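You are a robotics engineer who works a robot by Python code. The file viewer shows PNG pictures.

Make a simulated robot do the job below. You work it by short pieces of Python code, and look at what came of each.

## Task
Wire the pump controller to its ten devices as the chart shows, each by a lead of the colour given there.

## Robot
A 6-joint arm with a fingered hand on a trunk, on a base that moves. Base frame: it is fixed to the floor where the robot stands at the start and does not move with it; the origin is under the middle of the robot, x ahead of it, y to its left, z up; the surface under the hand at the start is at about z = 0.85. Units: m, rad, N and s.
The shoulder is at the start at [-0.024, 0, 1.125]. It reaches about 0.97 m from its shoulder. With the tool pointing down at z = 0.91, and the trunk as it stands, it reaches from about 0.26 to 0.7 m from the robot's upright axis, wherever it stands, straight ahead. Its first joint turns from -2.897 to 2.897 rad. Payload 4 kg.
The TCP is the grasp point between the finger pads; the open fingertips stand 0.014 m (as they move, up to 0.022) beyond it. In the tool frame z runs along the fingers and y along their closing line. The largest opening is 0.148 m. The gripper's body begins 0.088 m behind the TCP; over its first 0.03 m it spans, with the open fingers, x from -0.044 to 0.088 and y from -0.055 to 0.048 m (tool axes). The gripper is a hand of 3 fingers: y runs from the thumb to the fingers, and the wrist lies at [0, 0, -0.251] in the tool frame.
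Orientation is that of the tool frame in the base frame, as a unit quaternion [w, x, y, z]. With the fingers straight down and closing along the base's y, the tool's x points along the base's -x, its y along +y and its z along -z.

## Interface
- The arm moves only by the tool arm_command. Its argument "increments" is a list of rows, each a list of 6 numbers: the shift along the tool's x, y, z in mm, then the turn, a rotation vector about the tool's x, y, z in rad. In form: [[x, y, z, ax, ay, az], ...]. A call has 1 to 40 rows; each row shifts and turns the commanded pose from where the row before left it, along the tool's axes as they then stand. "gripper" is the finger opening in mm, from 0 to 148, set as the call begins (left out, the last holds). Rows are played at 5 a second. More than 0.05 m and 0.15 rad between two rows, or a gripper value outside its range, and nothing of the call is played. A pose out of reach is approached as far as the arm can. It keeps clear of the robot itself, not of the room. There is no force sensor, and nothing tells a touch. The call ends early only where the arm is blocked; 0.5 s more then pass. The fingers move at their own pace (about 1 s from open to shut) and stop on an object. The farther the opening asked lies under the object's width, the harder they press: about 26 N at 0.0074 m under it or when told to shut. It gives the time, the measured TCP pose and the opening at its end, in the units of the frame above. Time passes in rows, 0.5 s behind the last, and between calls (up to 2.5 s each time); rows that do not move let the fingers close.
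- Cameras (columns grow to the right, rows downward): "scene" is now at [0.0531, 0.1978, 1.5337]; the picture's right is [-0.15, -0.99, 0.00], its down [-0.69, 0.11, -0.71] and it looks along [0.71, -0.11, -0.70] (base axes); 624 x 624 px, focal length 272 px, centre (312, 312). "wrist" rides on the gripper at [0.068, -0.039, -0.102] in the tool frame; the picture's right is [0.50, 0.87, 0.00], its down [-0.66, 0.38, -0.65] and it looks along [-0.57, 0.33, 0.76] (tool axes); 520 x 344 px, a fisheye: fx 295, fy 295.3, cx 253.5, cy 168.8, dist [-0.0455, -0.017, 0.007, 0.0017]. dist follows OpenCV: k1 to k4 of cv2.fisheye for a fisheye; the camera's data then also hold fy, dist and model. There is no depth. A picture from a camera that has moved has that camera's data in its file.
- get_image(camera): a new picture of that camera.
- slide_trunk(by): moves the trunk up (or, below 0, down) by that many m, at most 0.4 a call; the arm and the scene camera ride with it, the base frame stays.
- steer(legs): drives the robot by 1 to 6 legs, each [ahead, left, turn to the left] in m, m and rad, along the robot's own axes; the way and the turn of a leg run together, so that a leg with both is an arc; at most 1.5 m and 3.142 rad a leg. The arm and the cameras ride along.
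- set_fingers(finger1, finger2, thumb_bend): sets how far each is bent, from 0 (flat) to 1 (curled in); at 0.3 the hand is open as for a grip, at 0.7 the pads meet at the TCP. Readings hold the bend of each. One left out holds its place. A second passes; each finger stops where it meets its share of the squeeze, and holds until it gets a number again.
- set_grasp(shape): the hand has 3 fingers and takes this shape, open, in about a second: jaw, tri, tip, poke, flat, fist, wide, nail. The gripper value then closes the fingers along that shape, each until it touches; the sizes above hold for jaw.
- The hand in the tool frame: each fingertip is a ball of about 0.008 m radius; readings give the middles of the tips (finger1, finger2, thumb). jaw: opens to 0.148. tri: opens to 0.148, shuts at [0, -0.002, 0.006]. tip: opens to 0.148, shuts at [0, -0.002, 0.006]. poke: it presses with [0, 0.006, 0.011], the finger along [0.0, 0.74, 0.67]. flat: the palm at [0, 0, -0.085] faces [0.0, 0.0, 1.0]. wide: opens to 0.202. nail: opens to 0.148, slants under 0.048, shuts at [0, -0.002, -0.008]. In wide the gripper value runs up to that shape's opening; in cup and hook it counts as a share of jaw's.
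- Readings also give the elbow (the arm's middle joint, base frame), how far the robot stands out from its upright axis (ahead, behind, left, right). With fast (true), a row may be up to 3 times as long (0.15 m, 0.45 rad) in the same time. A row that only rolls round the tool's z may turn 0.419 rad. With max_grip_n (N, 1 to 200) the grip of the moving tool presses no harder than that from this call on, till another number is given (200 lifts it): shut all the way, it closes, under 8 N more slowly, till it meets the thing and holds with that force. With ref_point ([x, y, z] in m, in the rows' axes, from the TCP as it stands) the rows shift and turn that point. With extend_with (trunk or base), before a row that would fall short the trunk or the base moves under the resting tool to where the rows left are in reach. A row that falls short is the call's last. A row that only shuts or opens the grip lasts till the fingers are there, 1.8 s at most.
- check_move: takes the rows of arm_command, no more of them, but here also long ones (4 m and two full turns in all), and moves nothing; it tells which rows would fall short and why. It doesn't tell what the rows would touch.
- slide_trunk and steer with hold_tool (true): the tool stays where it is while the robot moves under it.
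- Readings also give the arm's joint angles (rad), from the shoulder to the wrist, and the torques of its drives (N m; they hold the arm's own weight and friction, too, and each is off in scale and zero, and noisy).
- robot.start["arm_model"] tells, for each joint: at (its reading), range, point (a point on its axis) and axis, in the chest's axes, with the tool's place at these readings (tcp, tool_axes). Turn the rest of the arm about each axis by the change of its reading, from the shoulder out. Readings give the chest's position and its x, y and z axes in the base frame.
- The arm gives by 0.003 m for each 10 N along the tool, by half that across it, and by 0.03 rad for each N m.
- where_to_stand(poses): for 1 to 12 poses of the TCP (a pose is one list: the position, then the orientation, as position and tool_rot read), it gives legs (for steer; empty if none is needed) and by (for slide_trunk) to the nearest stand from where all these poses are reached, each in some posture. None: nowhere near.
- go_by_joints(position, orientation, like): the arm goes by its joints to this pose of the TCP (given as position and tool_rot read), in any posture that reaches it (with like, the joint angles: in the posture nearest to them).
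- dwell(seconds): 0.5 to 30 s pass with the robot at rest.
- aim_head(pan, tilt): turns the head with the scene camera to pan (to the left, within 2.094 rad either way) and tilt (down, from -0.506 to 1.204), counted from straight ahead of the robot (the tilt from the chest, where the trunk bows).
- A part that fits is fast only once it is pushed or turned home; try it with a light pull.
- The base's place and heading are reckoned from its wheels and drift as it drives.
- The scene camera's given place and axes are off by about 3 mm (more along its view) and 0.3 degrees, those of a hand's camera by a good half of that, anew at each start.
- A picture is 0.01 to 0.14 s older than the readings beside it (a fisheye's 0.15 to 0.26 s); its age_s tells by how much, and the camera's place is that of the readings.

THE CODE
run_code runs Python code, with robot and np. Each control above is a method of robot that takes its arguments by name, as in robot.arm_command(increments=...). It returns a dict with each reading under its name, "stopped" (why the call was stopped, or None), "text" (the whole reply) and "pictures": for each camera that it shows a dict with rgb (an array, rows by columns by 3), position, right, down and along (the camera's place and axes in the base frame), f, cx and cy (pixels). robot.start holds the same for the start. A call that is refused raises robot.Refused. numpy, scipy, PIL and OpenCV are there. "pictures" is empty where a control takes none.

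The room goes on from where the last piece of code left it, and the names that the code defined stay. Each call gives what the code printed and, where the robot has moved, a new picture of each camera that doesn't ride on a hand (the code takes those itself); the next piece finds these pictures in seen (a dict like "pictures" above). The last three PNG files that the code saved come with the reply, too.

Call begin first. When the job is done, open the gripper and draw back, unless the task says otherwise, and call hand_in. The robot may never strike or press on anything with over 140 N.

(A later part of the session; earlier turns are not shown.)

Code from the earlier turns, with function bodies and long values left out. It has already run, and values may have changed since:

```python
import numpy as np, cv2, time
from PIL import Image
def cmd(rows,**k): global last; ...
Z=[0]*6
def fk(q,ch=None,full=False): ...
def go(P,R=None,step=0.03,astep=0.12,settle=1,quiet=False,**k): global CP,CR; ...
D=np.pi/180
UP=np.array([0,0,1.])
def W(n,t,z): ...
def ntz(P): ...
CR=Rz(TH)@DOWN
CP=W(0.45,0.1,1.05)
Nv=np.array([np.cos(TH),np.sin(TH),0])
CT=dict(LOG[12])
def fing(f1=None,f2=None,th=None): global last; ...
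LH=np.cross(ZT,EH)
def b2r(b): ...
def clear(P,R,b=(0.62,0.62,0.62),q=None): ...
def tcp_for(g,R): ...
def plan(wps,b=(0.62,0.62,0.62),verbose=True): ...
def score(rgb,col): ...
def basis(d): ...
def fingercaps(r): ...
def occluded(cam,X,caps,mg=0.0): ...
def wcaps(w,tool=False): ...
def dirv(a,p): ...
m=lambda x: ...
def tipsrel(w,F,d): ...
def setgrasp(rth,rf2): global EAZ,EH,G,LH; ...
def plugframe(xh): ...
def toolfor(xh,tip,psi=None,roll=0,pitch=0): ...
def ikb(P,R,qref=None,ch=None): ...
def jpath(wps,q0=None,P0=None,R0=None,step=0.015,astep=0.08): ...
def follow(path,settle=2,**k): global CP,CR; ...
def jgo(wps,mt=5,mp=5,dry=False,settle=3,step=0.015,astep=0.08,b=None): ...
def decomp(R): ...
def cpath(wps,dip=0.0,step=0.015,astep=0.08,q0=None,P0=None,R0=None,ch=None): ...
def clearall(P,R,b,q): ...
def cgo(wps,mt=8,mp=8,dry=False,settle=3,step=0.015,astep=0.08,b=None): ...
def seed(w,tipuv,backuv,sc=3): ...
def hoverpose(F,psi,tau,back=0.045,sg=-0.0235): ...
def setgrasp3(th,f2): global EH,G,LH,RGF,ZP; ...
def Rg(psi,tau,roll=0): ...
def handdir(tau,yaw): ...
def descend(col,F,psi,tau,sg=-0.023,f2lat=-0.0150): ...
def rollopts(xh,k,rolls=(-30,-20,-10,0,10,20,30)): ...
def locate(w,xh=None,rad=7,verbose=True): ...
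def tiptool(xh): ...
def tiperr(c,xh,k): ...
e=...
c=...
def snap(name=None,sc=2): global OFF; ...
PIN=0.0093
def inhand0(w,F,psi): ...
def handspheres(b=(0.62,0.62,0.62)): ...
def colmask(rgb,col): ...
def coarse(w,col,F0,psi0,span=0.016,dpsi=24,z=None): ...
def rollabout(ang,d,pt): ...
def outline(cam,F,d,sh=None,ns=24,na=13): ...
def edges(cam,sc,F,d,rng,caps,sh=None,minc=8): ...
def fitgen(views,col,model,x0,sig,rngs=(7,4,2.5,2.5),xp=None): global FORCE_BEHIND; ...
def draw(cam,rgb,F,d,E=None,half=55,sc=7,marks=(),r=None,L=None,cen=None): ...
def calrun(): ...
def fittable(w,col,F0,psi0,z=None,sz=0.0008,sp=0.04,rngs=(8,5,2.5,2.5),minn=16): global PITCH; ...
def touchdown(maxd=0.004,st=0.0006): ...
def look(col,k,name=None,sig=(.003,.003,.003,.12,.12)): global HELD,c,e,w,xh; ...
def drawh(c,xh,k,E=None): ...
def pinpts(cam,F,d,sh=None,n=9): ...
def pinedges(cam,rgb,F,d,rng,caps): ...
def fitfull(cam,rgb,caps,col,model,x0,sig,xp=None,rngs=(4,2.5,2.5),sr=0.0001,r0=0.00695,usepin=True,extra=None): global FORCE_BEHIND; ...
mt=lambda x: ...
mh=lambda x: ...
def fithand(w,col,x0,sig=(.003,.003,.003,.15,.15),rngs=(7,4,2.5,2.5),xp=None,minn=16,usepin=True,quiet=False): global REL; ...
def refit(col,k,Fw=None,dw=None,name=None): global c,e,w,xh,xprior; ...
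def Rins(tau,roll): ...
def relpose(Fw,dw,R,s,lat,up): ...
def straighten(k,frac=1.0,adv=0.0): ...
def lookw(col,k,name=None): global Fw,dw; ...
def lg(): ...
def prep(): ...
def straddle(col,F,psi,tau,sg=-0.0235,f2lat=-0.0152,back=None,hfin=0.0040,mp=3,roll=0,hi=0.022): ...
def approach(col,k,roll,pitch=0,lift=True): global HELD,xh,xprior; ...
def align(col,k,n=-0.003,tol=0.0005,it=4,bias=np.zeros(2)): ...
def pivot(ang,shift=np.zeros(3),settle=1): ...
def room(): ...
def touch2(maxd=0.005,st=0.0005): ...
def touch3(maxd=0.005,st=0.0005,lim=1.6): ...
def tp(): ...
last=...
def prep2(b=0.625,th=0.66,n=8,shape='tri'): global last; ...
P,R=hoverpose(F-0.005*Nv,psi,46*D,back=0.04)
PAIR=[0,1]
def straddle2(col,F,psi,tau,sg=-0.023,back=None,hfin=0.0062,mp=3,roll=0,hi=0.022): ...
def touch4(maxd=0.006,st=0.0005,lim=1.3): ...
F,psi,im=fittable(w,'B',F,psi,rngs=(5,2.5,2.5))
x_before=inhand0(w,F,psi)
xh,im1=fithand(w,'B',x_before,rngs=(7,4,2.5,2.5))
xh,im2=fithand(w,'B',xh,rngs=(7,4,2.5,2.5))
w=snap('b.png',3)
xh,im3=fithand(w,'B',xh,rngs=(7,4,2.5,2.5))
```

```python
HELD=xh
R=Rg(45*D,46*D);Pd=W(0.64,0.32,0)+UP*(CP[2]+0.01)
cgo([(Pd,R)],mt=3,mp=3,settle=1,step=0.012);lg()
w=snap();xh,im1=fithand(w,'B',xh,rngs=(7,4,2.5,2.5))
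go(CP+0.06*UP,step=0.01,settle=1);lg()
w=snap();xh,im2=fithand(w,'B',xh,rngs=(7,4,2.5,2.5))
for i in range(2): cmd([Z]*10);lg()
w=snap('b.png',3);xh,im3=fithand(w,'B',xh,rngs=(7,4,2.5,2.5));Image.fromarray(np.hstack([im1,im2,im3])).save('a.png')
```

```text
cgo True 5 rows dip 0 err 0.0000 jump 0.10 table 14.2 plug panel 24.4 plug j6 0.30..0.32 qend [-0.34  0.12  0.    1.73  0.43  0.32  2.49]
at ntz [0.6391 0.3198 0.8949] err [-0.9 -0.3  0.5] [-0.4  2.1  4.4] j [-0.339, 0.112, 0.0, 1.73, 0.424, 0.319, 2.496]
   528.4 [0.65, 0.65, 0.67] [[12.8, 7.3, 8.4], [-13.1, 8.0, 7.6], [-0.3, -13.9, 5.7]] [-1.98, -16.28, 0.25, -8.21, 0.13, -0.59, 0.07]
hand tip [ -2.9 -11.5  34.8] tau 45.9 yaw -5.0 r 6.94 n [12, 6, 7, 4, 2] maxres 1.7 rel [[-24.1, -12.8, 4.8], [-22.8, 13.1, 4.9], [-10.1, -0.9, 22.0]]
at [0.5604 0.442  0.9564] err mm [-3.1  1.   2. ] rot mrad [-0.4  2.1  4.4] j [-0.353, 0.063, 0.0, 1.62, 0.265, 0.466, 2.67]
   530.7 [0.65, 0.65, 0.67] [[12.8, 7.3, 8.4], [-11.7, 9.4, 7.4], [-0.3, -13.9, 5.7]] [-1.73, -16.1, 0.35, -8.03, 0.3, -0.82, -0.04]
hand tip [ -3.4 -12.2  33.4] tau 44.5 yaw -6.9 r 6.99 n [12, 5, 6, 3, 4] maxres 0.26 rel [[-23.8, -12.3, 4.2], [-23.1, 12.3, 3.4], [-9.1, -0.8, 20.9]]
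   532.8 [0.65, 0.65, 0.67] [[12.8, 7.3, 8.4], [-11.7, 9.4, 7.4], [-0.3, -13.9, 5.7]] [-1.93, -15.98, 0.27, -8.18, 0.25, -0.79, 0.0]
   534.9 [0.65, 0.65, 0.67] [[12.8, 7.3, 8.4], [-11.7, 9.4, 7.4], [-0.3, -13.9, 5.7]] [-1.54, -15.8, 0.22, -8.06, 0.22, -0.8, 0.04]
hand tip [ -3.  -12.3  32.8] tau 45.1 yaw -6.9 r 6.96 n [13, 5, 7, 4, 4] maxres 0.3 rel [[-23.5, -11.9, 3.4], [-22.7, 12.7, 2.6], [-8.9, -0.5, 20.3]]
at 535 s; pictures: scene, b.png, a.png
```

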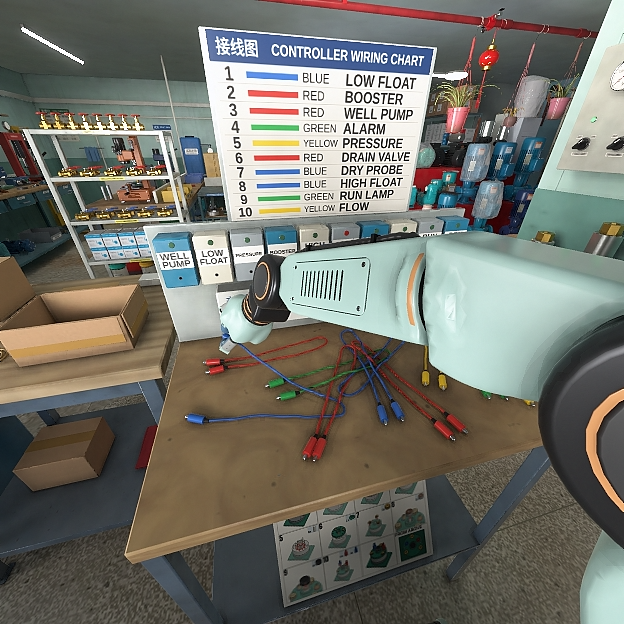

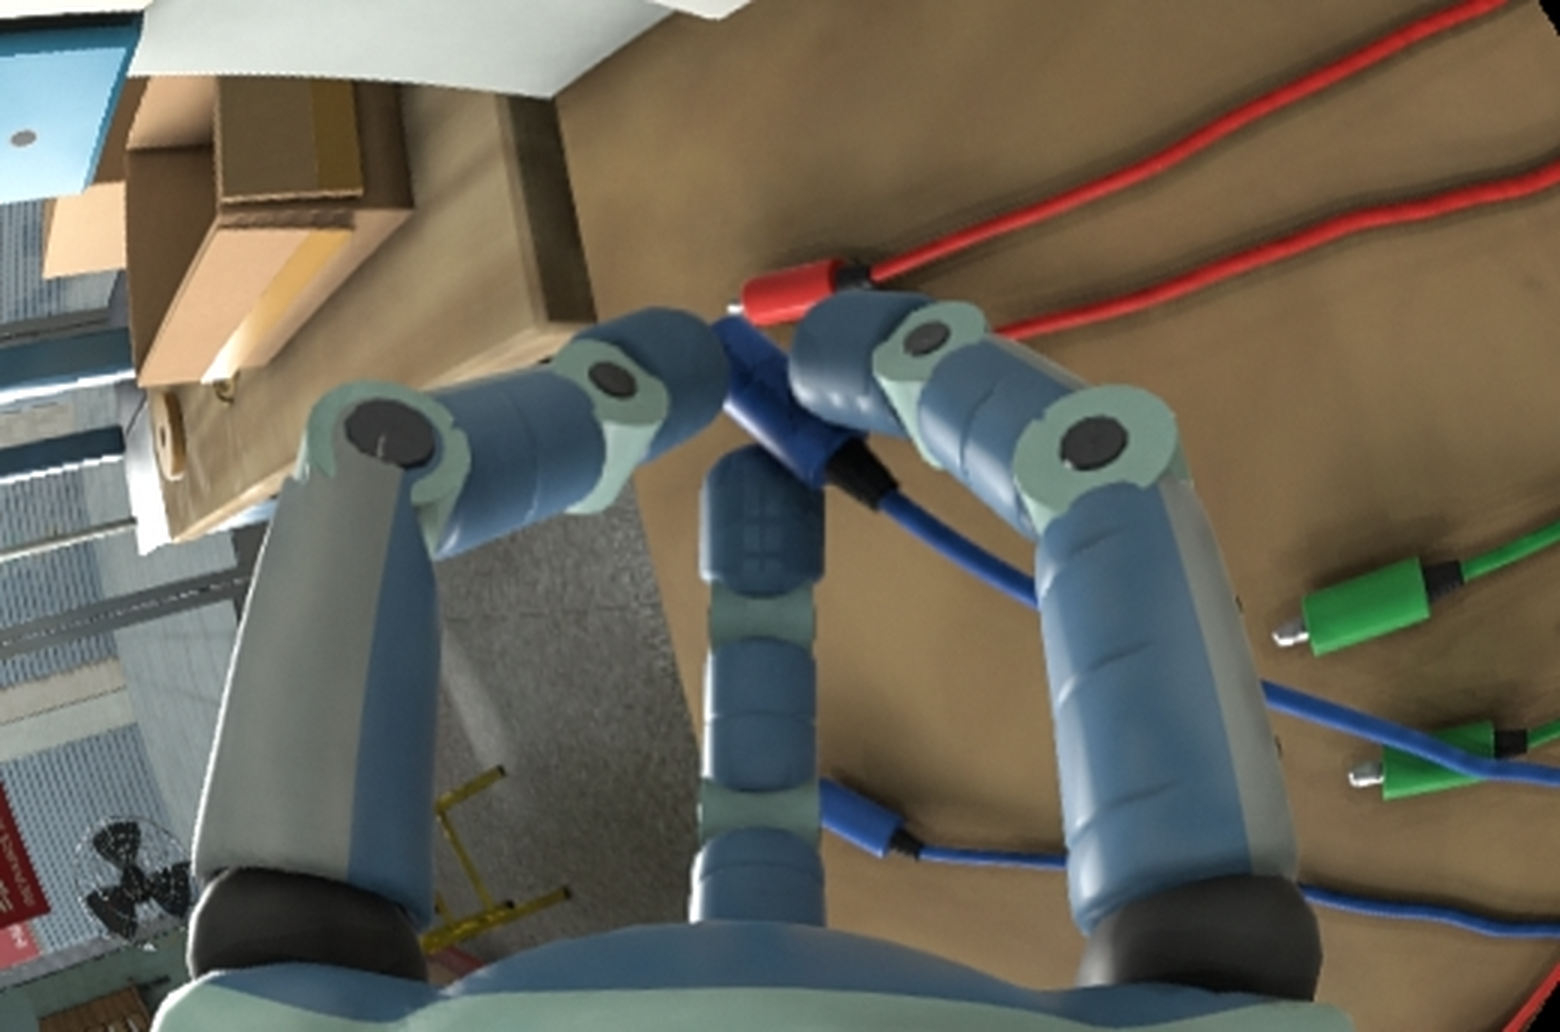

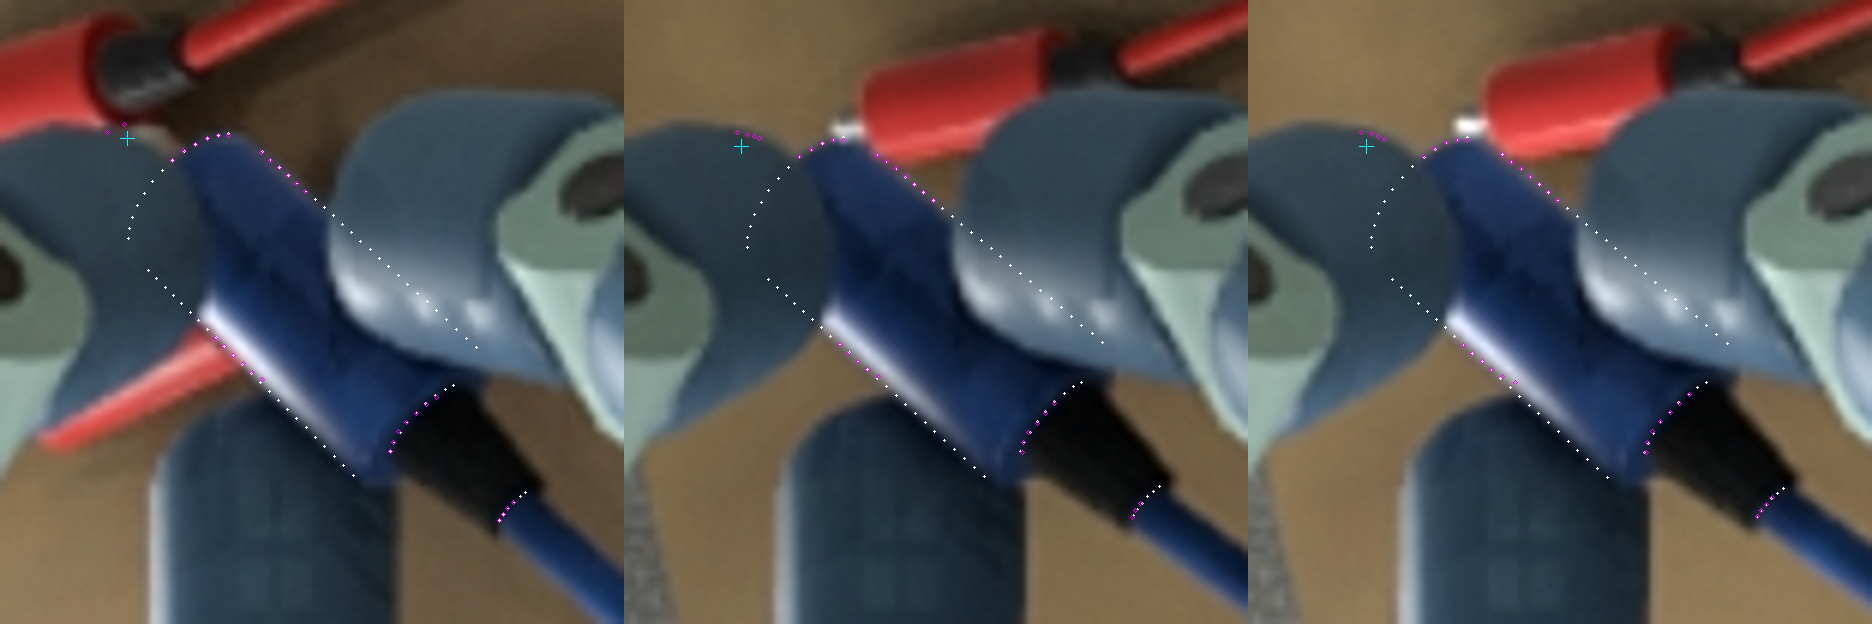

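```python
fing(None,None,0.70);cmd([Z,Z]);lg()
w=snap('b.png',3);xh,im3=fithand(w,'B',xh,rngs=(7,4,2.5,2.5));Image.fromarray(im3).save('a.png')
for k in(0,3,10,12): rollopts(xh,k,(20,30,40,50,60))
```

```text
bend [0.65, 0.68, 0.7] gap 0.0061 tips [[13.2, 8.7, 7.8], [-12.3, 2.8, 6.0], [0.5, -7.3, 6.1]] 
   536.4 [0.65, 0.68, 0.7] [[13.2, 8.7, 7.8], [-12.3, 2.8, 6.0], [0.5, -7.3, 6.1]] [-1.53, -15.91, 0.11, -8.21, 0.28, -0.72, 0.0]
hand tip [  3.2 -12.9  32.9] tau 44.4 yaw 7.3 r 6.91 n [6, 7, 9, 4, 9] maxres 0.17 rel [[-22.2, -14.1, 2.9], [-22.5, 11.5, 8.3], [-13.6, -0.2, 15.3]]
0 20: j5 0.21 j6 0.38/0.32 j7 -3.00 e0.007
   30: j5 0.77 j6 0.35/0.30 j7 2.81 e0.000
   40: j5 1.28 j6 0.41/0.38 j7 2.41 e0.000
   50: j5 1.64 j6 0.53/0.53 j7 2.18 e0.000
   60: j5 1.87 j6 0.67/0.69 j7 2.06 e0.000
3 20: j5 0.79 j6 0.53/0.50 j7 2.56 e0.000
   30: j5 1.10 j6 0.62/0.60 j7 2.38 e0.000
   40: j5 1.34 j6 0.72/0.73 j7 2.26 e0.000
   50: j5 1.53 j6 0.84/0.86 j7 2.19 e0.000
   60: j5 1.69 j6 0.96/0.99 j7 2.16 e0.000
10 20: j5 -0.20 j6 0.76/0.69 j7 -2.59 e0.000
   30: j5 0.03 j6 0.60/0.53 j7 -2.67 e0.000
   40: j5 0.37 j6 0.46/0.39 j7 -2.87 e0.000
   50: j5 0.87 j6 0.39/0.32 j7 3.00 e0.012
   60: j5 1.43 j6 0.40/0.37 j7 2.62 e0.000
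12 20: j5 0.22 j6 0.70/0.64 j7 -3.00 e0.010
   30: j5 0.54 j6 0.64/0.59 j7 3.00 e0.017
   40: j5 0.88 j6 0.63/0.59 j7 2.87 e0.000
   50: j5 1.21 j6 0.66/0.64 j7 2.68 e0.000
   60: j5 1.50 j6 0.73/0.72 j7 2.52 e0.000
at 536 s; pictures: scene, b.png, a.png
```

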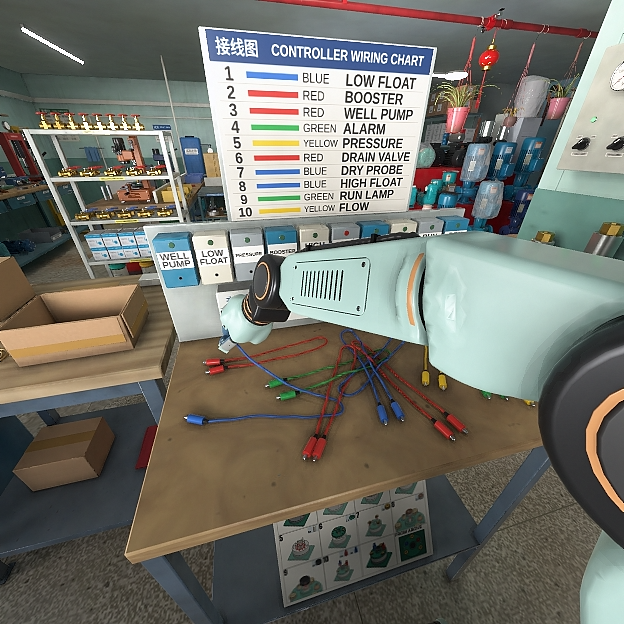

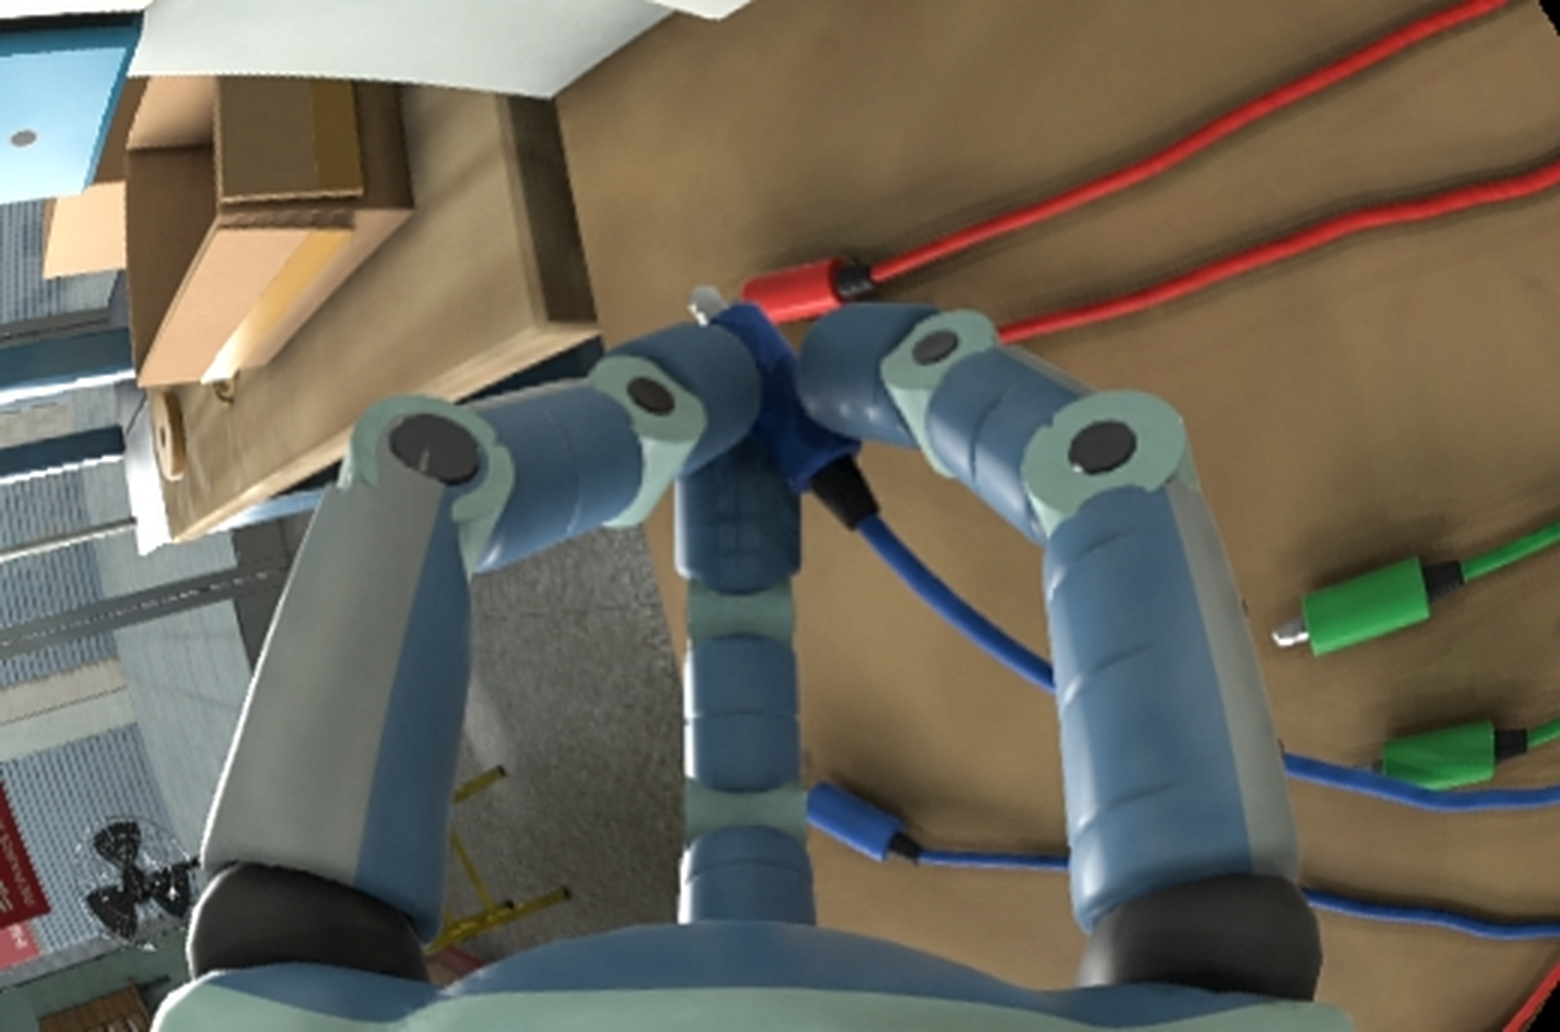

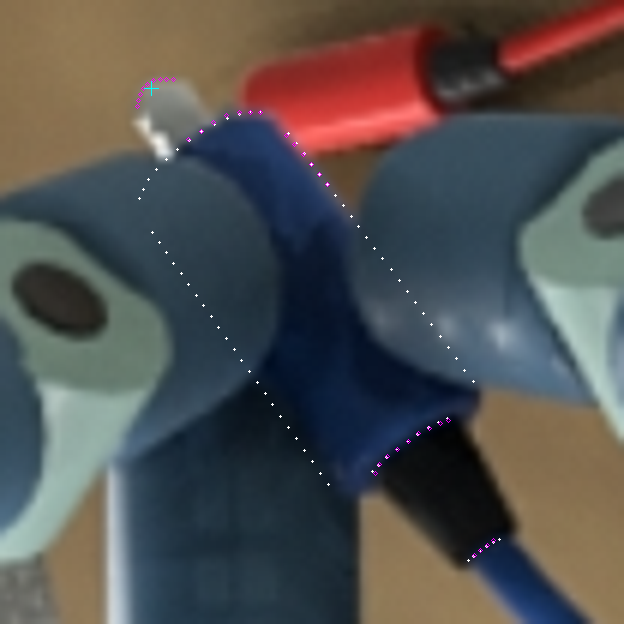

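```python
for i in range(3): cmd([Z,Z]);lg()
w=snap();xh,im3=fithand(w,'B',xh,rngs=(7,4,2.5,2.5))
ROLL=40*D
ims=approach('B',0,ROLL,lift=False);lg();print(clear(c['P']+0.022*Nv,c['R'],last['bend']))
Image.fromarray(np.hstack(ims[-3:])).save('a.png');w=snap('b.png',3)
```

```text
536.9 [0.65, 0.68, 0.7] [[13.2, 8.7, 7.8], [-12.3, 2.8, 6.0], [0.5, -7.3, 6.1]] [-1.51, -15.85, 0.49, -8.21, 0.27, -0.75, 0.01]
   537.4 [0.65, 0.68, 0.7] [[13.2, 8.7, 7.8], [-12.3, 2.8, 6.0], [0.5, -7.3, 6.1]] [-1.73, -15.61, 0.31, -8.14, 0.28, -0.73, 0.03]
   537.9 [0.65, 0.68, 0.7] [[13.2, 8.7, 7.8], [-12.3, 2.8, 6.0], [0.5, -7.3, 6.1]] [-1.7, -15.88, 0.31, -8.31, 0.22, -0.78, 0.08]
hand tip [  3.2 -12.9  32.8] tau 44.5 yaw 7.0 r 6.90 n [6, 7, 7, 2, 9] maxres 0.19 rel [[-22.2, -13.9, 2.7], [-22.3, 11.7, 8.1], [-13.6, -0.1, 15.1]]
cgo True 14 rows dip 0 err 0.0000 jump 0.09 table 61.8 dip panel 28.0 plug j6 0.35..0.44 qend [-0.19  0.11  0.    1.73  1.4   0.38  2.3 ]
at ntz [0.6751 0.2915 0.9442] err [-1.6 -0.6 -0.2] [-2.5 -0.4  1.2] j [-0.197, 0.101, 0.0, 1.733, 1.374, 0.374, 2.32]
   541.2 [0.65, 0.68, 0.7] [[13.2, 8.7, 7.8], [-10.5, 2.8, 4.7], [0.5, -7.3, 6.1]] [-1.3, -17.39, 0.22, -7.84, 0.5, -0.02, -0.04]
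hand tip [  2.4 -12.5  33.5] tau 44.5 yaw 6.4 r 6.93 n [6, 6, 9, 2] maxres 0.17 rel [[-22.4, -14.4, 3.4], [-23.0, 9.4, 9.8], [-13.7, -0.6, 15.8]]
holes [0, 11] shift [ 0.8 -1.9 -0.1] res 0.08
tip-socket (n,t,z) mm [-28.3  -1.    0.9] axis yaw 0.5 pitch 0.4
   tq [-1.3, -17.39, 0.22, -7.84, 0.5, -0.02, -0.04] tool-cmd [-0.4 -2.1  1. ]
hand tip [  2.  -12.2  34. ] tau 44.7 yaw 6.1 r 6.94 n [6, 6, 9, 4] maxres 0.09 rel [[-22.6, -14.7, 3.9], [-23.1, 9.1, 10.2], [-13.9, -1.0, 16.4]]
holes [0, 1] shift [ 0.3 -1.6  0.5] res 0.08
tip-socket (n,t,z) mm [-12.8   0.6  -1. ] axis yaw 0.6 pitch -0.2
   tq [-1.35, -17.81, 0.39, -7.5, 0.51, -0.11, -0.05] tool-cmd [-0.2 -2.3  0.4]
   542.8 [0.65, 0.68, 0.7] [[13.2, 8.7, 7.8], [-10.5, 2.8, 4.7], [0.5, -7.3, 6.1]] [-1.35, -17.81, 0.39, -7.5, 0.51, -0.11, -0.05]
(np.float64(61.7), 'dip', np.float64(2.9), 'pip')
at 544 s; pictures: scene, a.png, b.png
```

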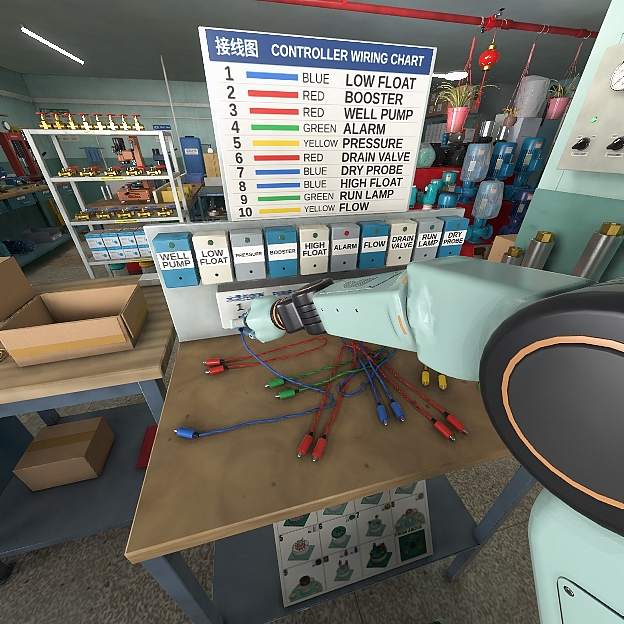

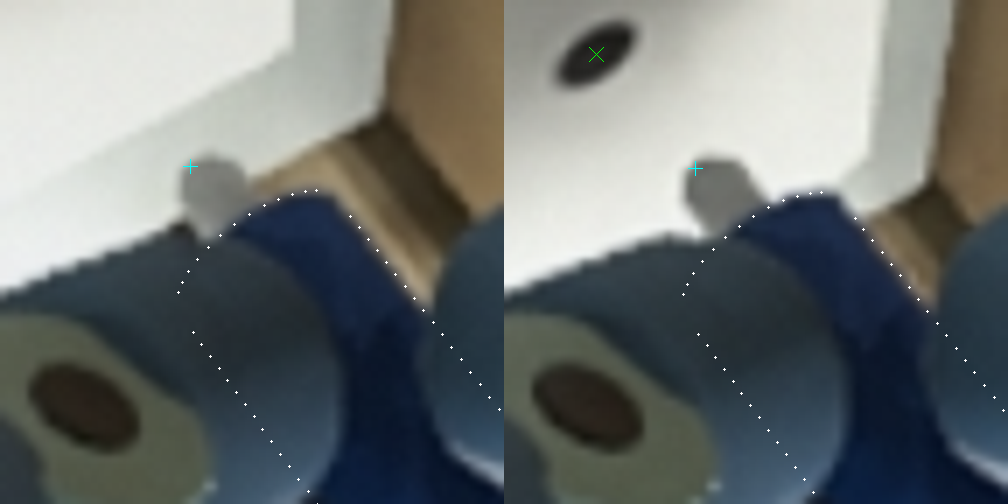

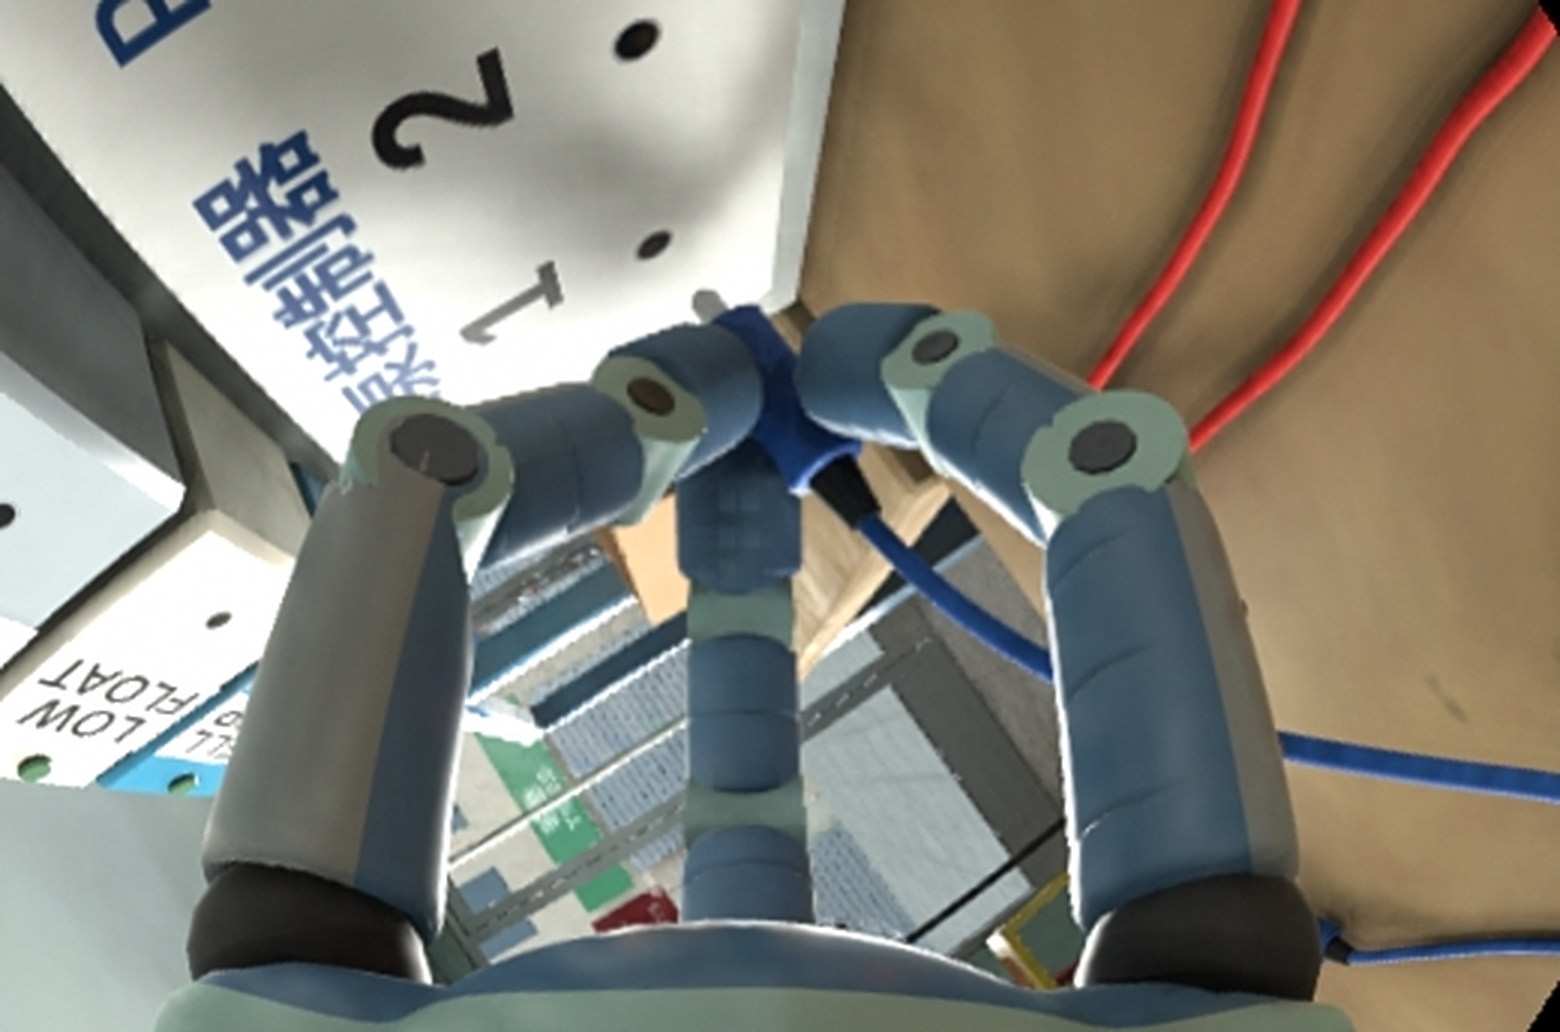

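```python
CONTACT=True;DC=0.0139
def fithand(w,col,x0,sig=(.003,.003,.003,.15,.15),rngs=(7,4,2.5,2.5),xp=None,minn=14,usepin=True,quiet=False,contact=None):
    global REL,SD
    contact=CONTACT if contact is None else contact;ft=np.array(w['r']['fingertips'])
    def extra(x):
        F,d=mh(x);v=ft[PAIR]-F;v=v-np.outer(v@d,d);r_=np.linalg.norm(v,axis=1);return (r_-DC)/0.0007
    x,info=fitfull(CT,w['rgb'],wcaps(w,True),col,mh,x0,sig,xp,rngs,r0=0.00692,usepin=usepin,extra=extra if contact else None);r_=x[5];x=x[:5];SD=info['sd']
    F,d=mh(x);lat=LH-(LH@d)*d;lat=-lat/np.linalg.norm(lat);u=np.cross(d,lat)
    REL=np.array([[v@d,v@lat,v@u] for v in ft-F])
    if not quiet: print('hand tip',np.round((F+PIN*d)*1000,1),'tau %.1f yaw %.1f r %.2f'%(x[3]/D,x[4]/D,r_*1000),'n',[v[0] for v in info['byk'].values()],'sd %.1f'%(np.linalg.norm(SD[:3])*1000),'maxres',max([abs(v[1]) for v in info['byk'].values()]+[0]),'rel',np.round(REL*1000,1).tolist())
    im=draw(CT,w['rgb'],F,d,info['E'][0],52,6)
    if info['inl']<minn:
        Image.fromarray(im).save('a.png');Image.fromarray(w['rgb']).resize((1560,1032),Image.LANCZOS).save('b.png');raise RuntimeError('plug not seen in hand')
    return x,im
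ims=[look('B',0)];xprior=xh.copy()
ims+=align('B',0);lg()
Image.fromarray(np.hstack(ims[-3:])).save('a.png');w=snap('b.png',3)
```

```text
hand tip [  2.  -12.1  33.5] tau 46.0 yaw 5.0 r 6.93 n [6, 6, 9, 4] sd 0.6 maxres 0.21 rel [[-22.5, -14.0, 2.9], [-22.8, 9.8, 9.3], [-13.8, -0.5, 15.6]]
holes [0, 1] shift [ 0.2 -1.6  0.4] res 0.08
tip-socket (n,t,z) mm [-13.3   0.4  -0.9] axis yaw 2.2 pitch -0.5
   tq [-1.35, -17.81, 0.39, -7.5, 0.51, -0.11, -0.05] tool-cmd [-0.2 -2.3  0.3]
hand tip [  1.8 -12.1  33.4] tau 45.9 yaw 4.6 r 6.93 n [6, 6, 9, 4] sd 0.6 maxres 0.18 rel [[-22.6, -13.9, 2.8], [-22.6, 9.8, 9.2], [-13.7, -0.5, 15.5]]
holes [0, 1] shift [ 0.1 -2.5  0.5] res 0.18
tip-socket (n,t,z) mm [-3.5 -0.2  0.8] axis yaw 2.5 pitch -0.1
   tq [-1.73, -18.4, 0.42, -8.05, 0.53, -0.12, -0.06] tool-cmd [-0.7 -2.5  0.9]
hand tip [  1.9 -12.   33.5] tau 46.3 yaw 4.6 r 6.93 n [6, 6, 9, 3] sd 0.7 maxres 0.3 rel [[-22.5, -14.0, 2.8], [-22.6, 9.8, 9.2], [-13.8, -0.5, 15.5]]
holes [0, 1] shift [ 0.1 -2.4  0.5] res 0.18
tip-socket (n,t,z) mm [-3.5  0.1  0.7] axis yaw 2.7 pitch -0.4
   tq [-1.02, -17.63, 0.25, -8.1, 0.48, -0.09, 0.02] tool-cmd [-1.2 -2.5  1.6]
hand tip [  1.8 -12.2  33.4] tau 45.6 yaw 4.8 r 6.93 n [6, 6, 9, 5] sd 0.6 maxres 0.21 rel [[-22.6, -14.1, 3.0], [-22.7, 9.7, 9.3], [-13.7, -0.6, 15.6]]
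holes [1] shift [ 1.2 -0.9 -0.1] res 0.02
tip-socket (n,t,z) mm [-0.9  1.1 -0.9] axis yaw 2.0 pitch 0.0
   tq [-1.39, -18.02, 0.52, -8.05, 0.43, -0.07, -0.01] tool-cmd [ 0.8 -1.2  0.4]
hand tip [  1.9 -12.2  33.5] tau 45.8 yaw 4.8 r 6.93 n [6, 6, 9, 4] sd 0.6 maxres 0.23 rel [[-22.6, -14.0, 2.9], [-22.7, 9.7, 9.3], [-13.7, -0.5, 15.6]]
holes [0, 1] shift [-0.1 -2.   0.6] res 0.13
tip-socket (n,t,z) mm [-4.7 -0.8  0.9] axis yaw 2.1 pitch -0.1
   tq [-1.4, -17.51, 0.44, -8.02, 0.36, 0.01, 0.02] tool-cmd [-1.1 -2.2  1.5]
   548.8 [0.65, 0.68, 0.7] [[13.2, 8.7, 7.8], [-10.5, 2.8, 4.7], [0.5, -7.3, 6.1]] [-1.4, -17.51, 0.44, -8.02, 0.36, 0.01, 0.02]
at 549 s; pictures: scene, a.png, b.png
```

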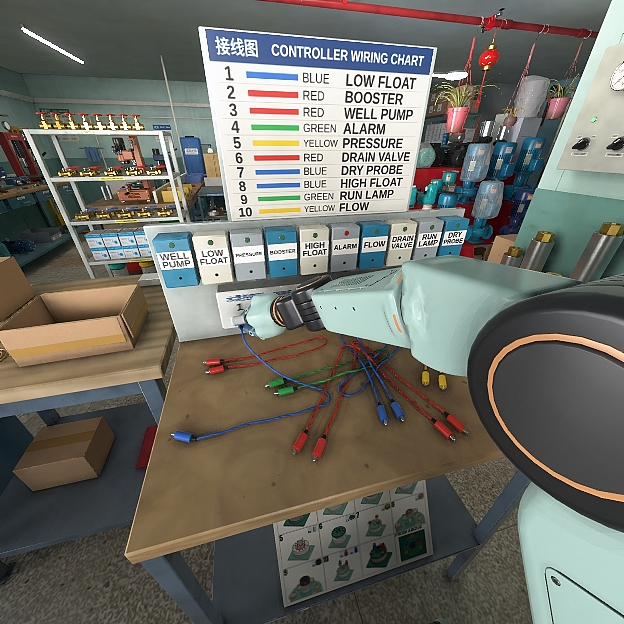

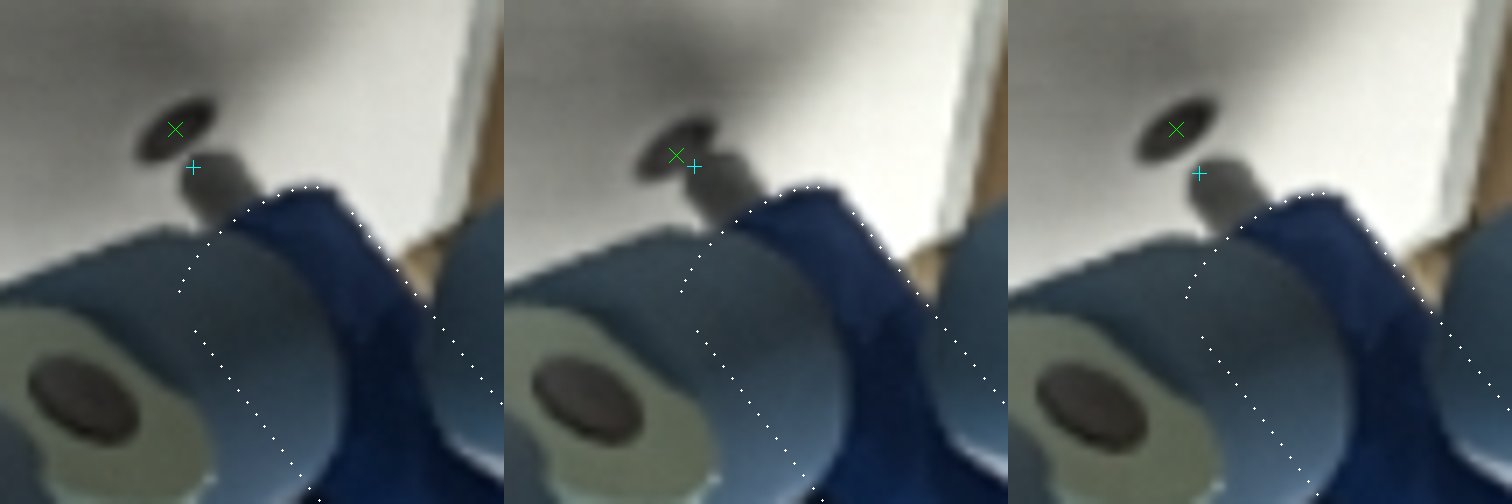

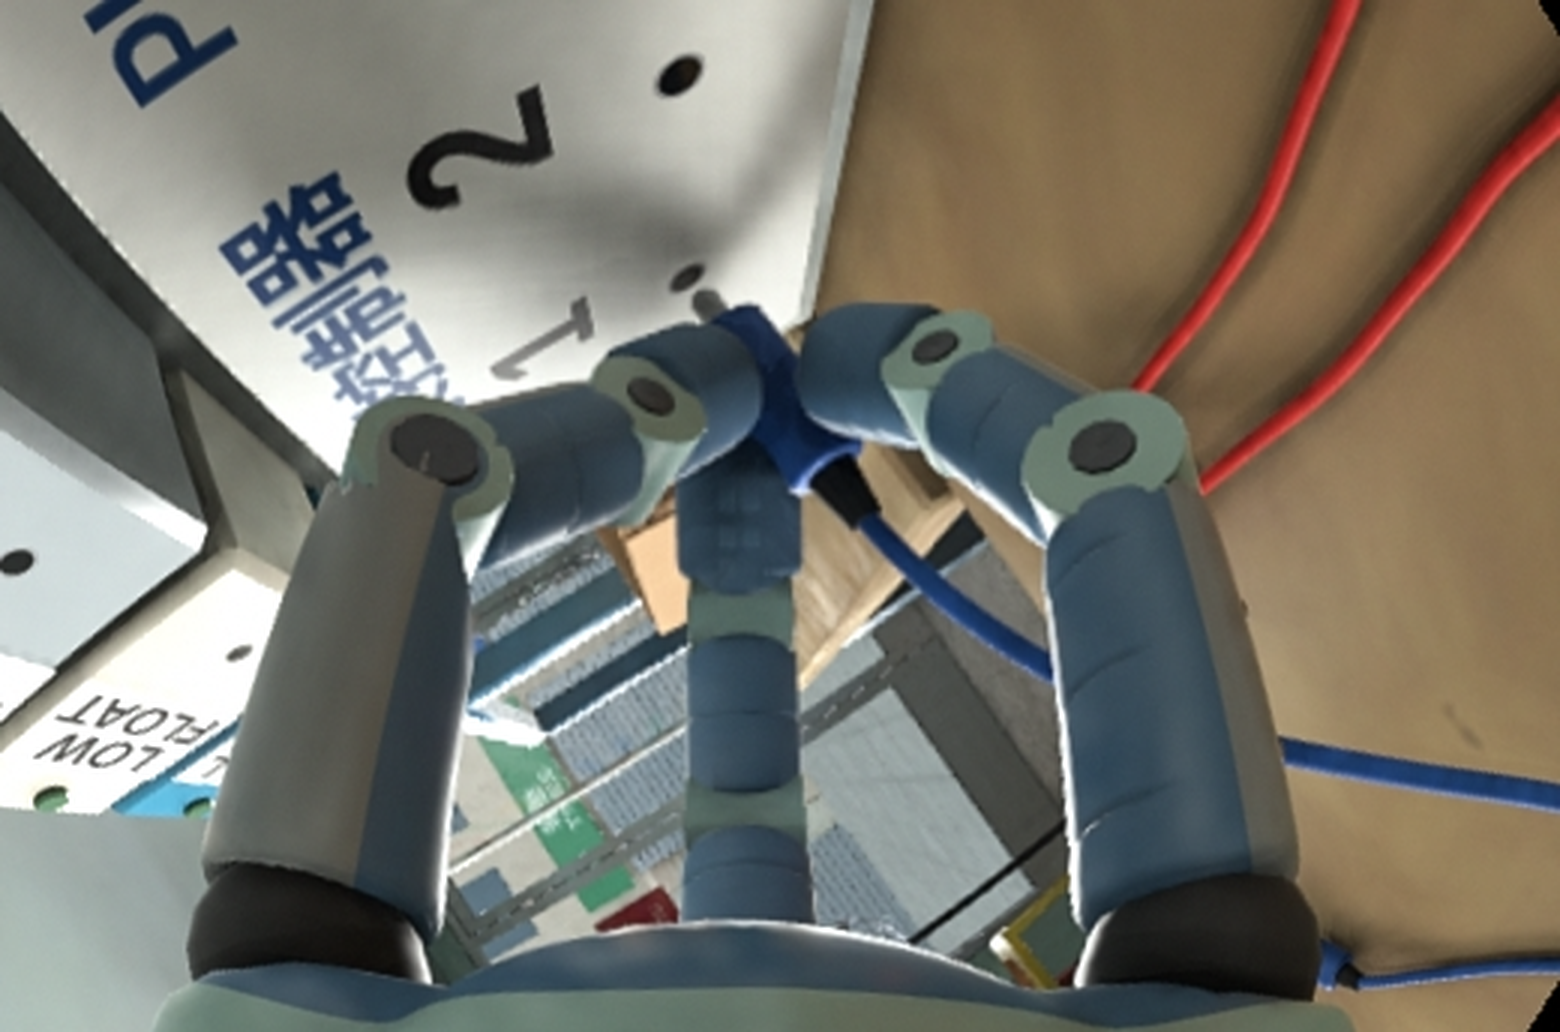

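```python
go(CP+W(0.0055,-e[1]*0.7,-e[2]*0.7),step=0.002,settle=1,quiet=True);ims=[look('B',0)];lg()
for i in range(2):
    go(CP+0.002*Nv,step=0.001,settle=1,quiet=True);ims.append(look('B',0));lg()
Image.fromarray(np.hstack(ims[-3:])).save('a.png');w=snap('b.png',3)
```

```text
hand tip [  1.6 -12.7  32.5] tau 41.2 yaw 5.6 r 6.92 n [6, 4, 9, 4] sd 0.6 maxres 0.26 rel [[-22.4, -13.5, 4.3], [-21.7, 9.2, 10.7], [-12.1, -0.9, 16.3]]
holes [1] shift [ 1.3 -0.8  0. ] res 0.02
tip-socket (n,t,z) mm [1.5 0.4 0.2] axis yaw -1.4 pitch 2.8
   tq [-1.29, -18.33, 0.37, -7.96, 0.53, -0.3, 0.01] tool-cmd [-0.  -1.   0.5]
   549.7 [0.65, 0.69, 0.7] [[12.0, 9.2, 7.6], [-10.5, 2.8, 4.7], [0.5, -7.3, 6.1]] [-1.29, -18.33, 0.37, -7.96, 0.53, -0.3, 0.01]
hand tip [  2.3 -11.2  34.6] tau 41.9 yaw 3.8 r 6.92 n [] sd 4.1 maxres 0 rel [[-20.3, -9.5, 10.1], [-23.6, 10.0, 9.6], [-12.6, 0.4, 18.6]]
Traceback (most recent call last):
  File "code107", line 3, in <module>
    go(CP+0.002*Nv,step=0.001,settle=1,quiet=True);ims.append(look('B',0));lg()
                                                              ~~~~^^^^^^^
  File "code62", line 5, in look
    w=snap(name,3);xh,im=fithand(w,col,xh,sig=sig,xp=xprior,rngs=(5,2.5,2.5));HELD=xh;c,ks=locate(w,xh);e=tiperr(c,xh,k);print('   tq',last['joint torques'],'tool-cmd',np.round(ntz(c['P']-CP)*1000,1));return drawh(c,xh,k)
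                         ~~~~~~~^^^^^^^^^^^^^^^^^^^^^^^^^^^^^^^^^^^^^^^^^^^^^
  File "code106", line 13, in fithand
    Image.fromarray(im).save('a.png');Image.fromarray(w['rgb']).resize((1560,1032),Image.LANCZOS).save('b.png');raise RuntimeError('plug not seen in hand')
                                                                                                                ^^^^^^^^^^^^^^^^^^^^^^^^^^^^^^^^^^^^^^^^^^^
RuntimeError: plug not seen in hand
at 552 s; pictures: scene, a.png, b.png
```

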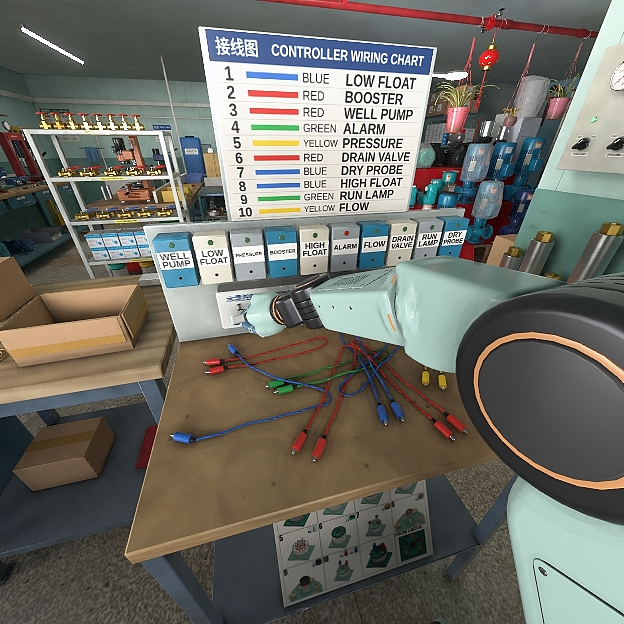

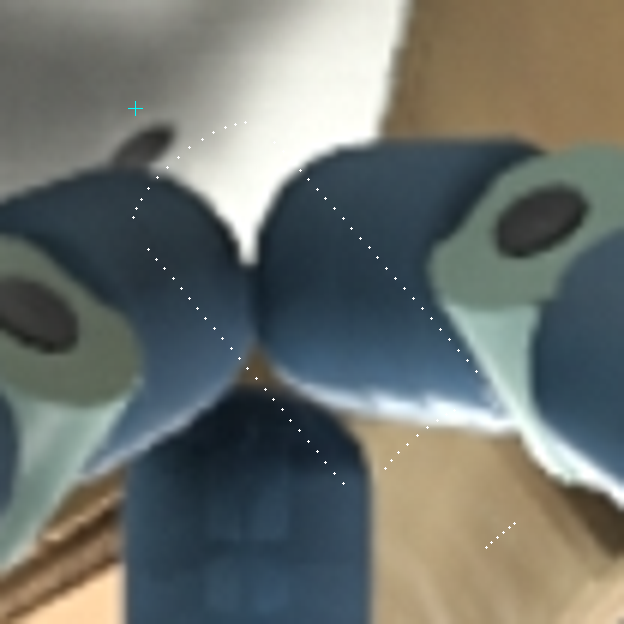

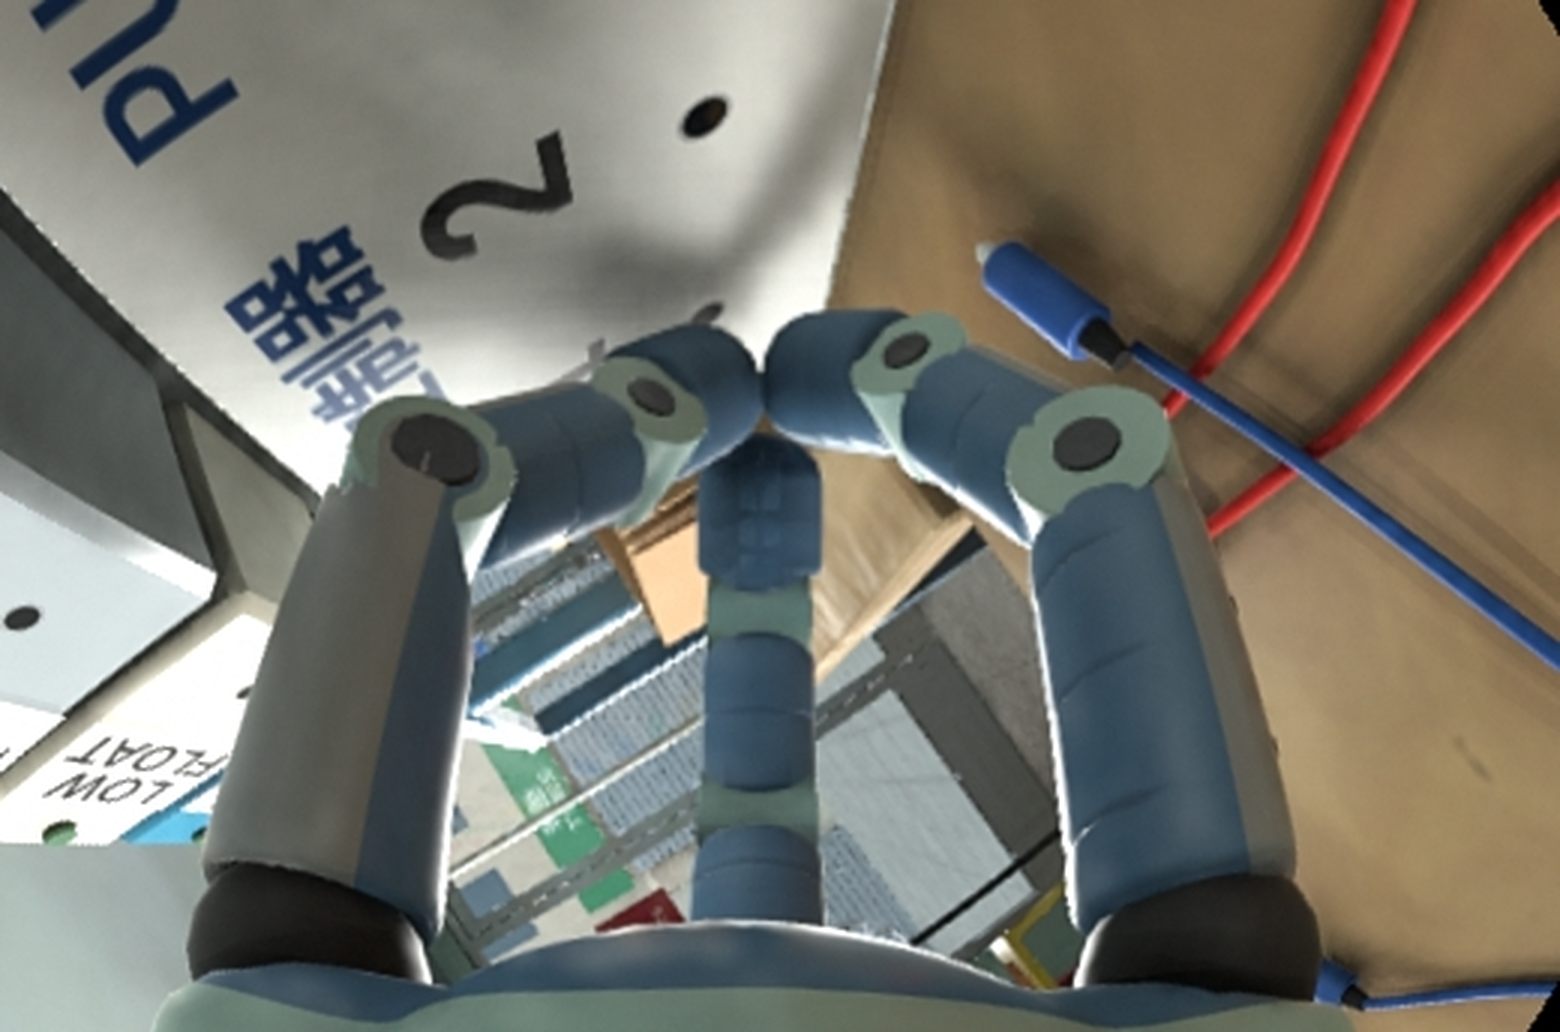

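```python
HELD=None;wd=w
F,psi=seed(w,(995,262),(1090,335));print(ntz(F),psi/D)
go(CP-0.04*Nv,settle=0,quiet=True)
last=robot.set_grasp(shape='tri');cmd([Z,Z],gripper=70,max_grip_n=8)
ims=[]
for b in(0.75,0.8,0.85,0.9,1.0):
    last=robot.set_fingers(thumb_bend=b);cmd([Z]*8);print(b,last['bend'],tp())
    ims.append(snap()['rgb'])
fing(0.63,0.63,None);cmd([Z]*3);lg();ims.append(snap()['rgb'])
Image.fromarray(np.vstack([np.hstack(ims[:3]),np.hstack(ims[3:])])).save('b.png')
```

```text
len 0.031100417601641586
[0.7316 0.3404 0.856 ] 30.705726727908303
0.75 [0.51, 0.51, 0.75] [[37.6, 21.5, 6.1], [-36.8, 21.2, 6.4], [0.0, -0.4, 0.5]]
0.8 [0.51, 0.51, 0.8] [[37.6, 21.5, 6.1], [-36.8, 21.2, 6.4], [0.3, 12.0, -14.3]]
0.85 [0.51, 0.51, 0.86] [[37.6, 21.5, 6.1], [-36.8, 21.2, 6.4], [-0.2, 16.9, -24.0]]
0.9 [0.51, 0.51, 0.93] [[37.6, 21.5, 6.1], [-36.8, 21.2, 6.4], [-0.3, 20.9, -26.7]]
1.0 [0.51, 0.51, 1.0] [[37.6, 21.5, 6.1], [-36.8, 21.2, 6.4], [0.2, 27.8, -38.1]]
bend [0.56, 0.56, 1.0] gap 0.0397 tips [[28.3, 16.0, 6.1], [-29.3, 16.9, 7.5], [0.2, 27.8, -38.1]] 
   575.6 [0.63, 0.63, 1.0] [[18.4, 11.4, 6.0], [-19.0, 10.9, 6.0], [0.2, 27.8, -38.1]] [-1.32, -16.34, 0.2, -7.8, 0.39, 0.04, 0.01]
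at 576 s; pictures: scene, b.png
```

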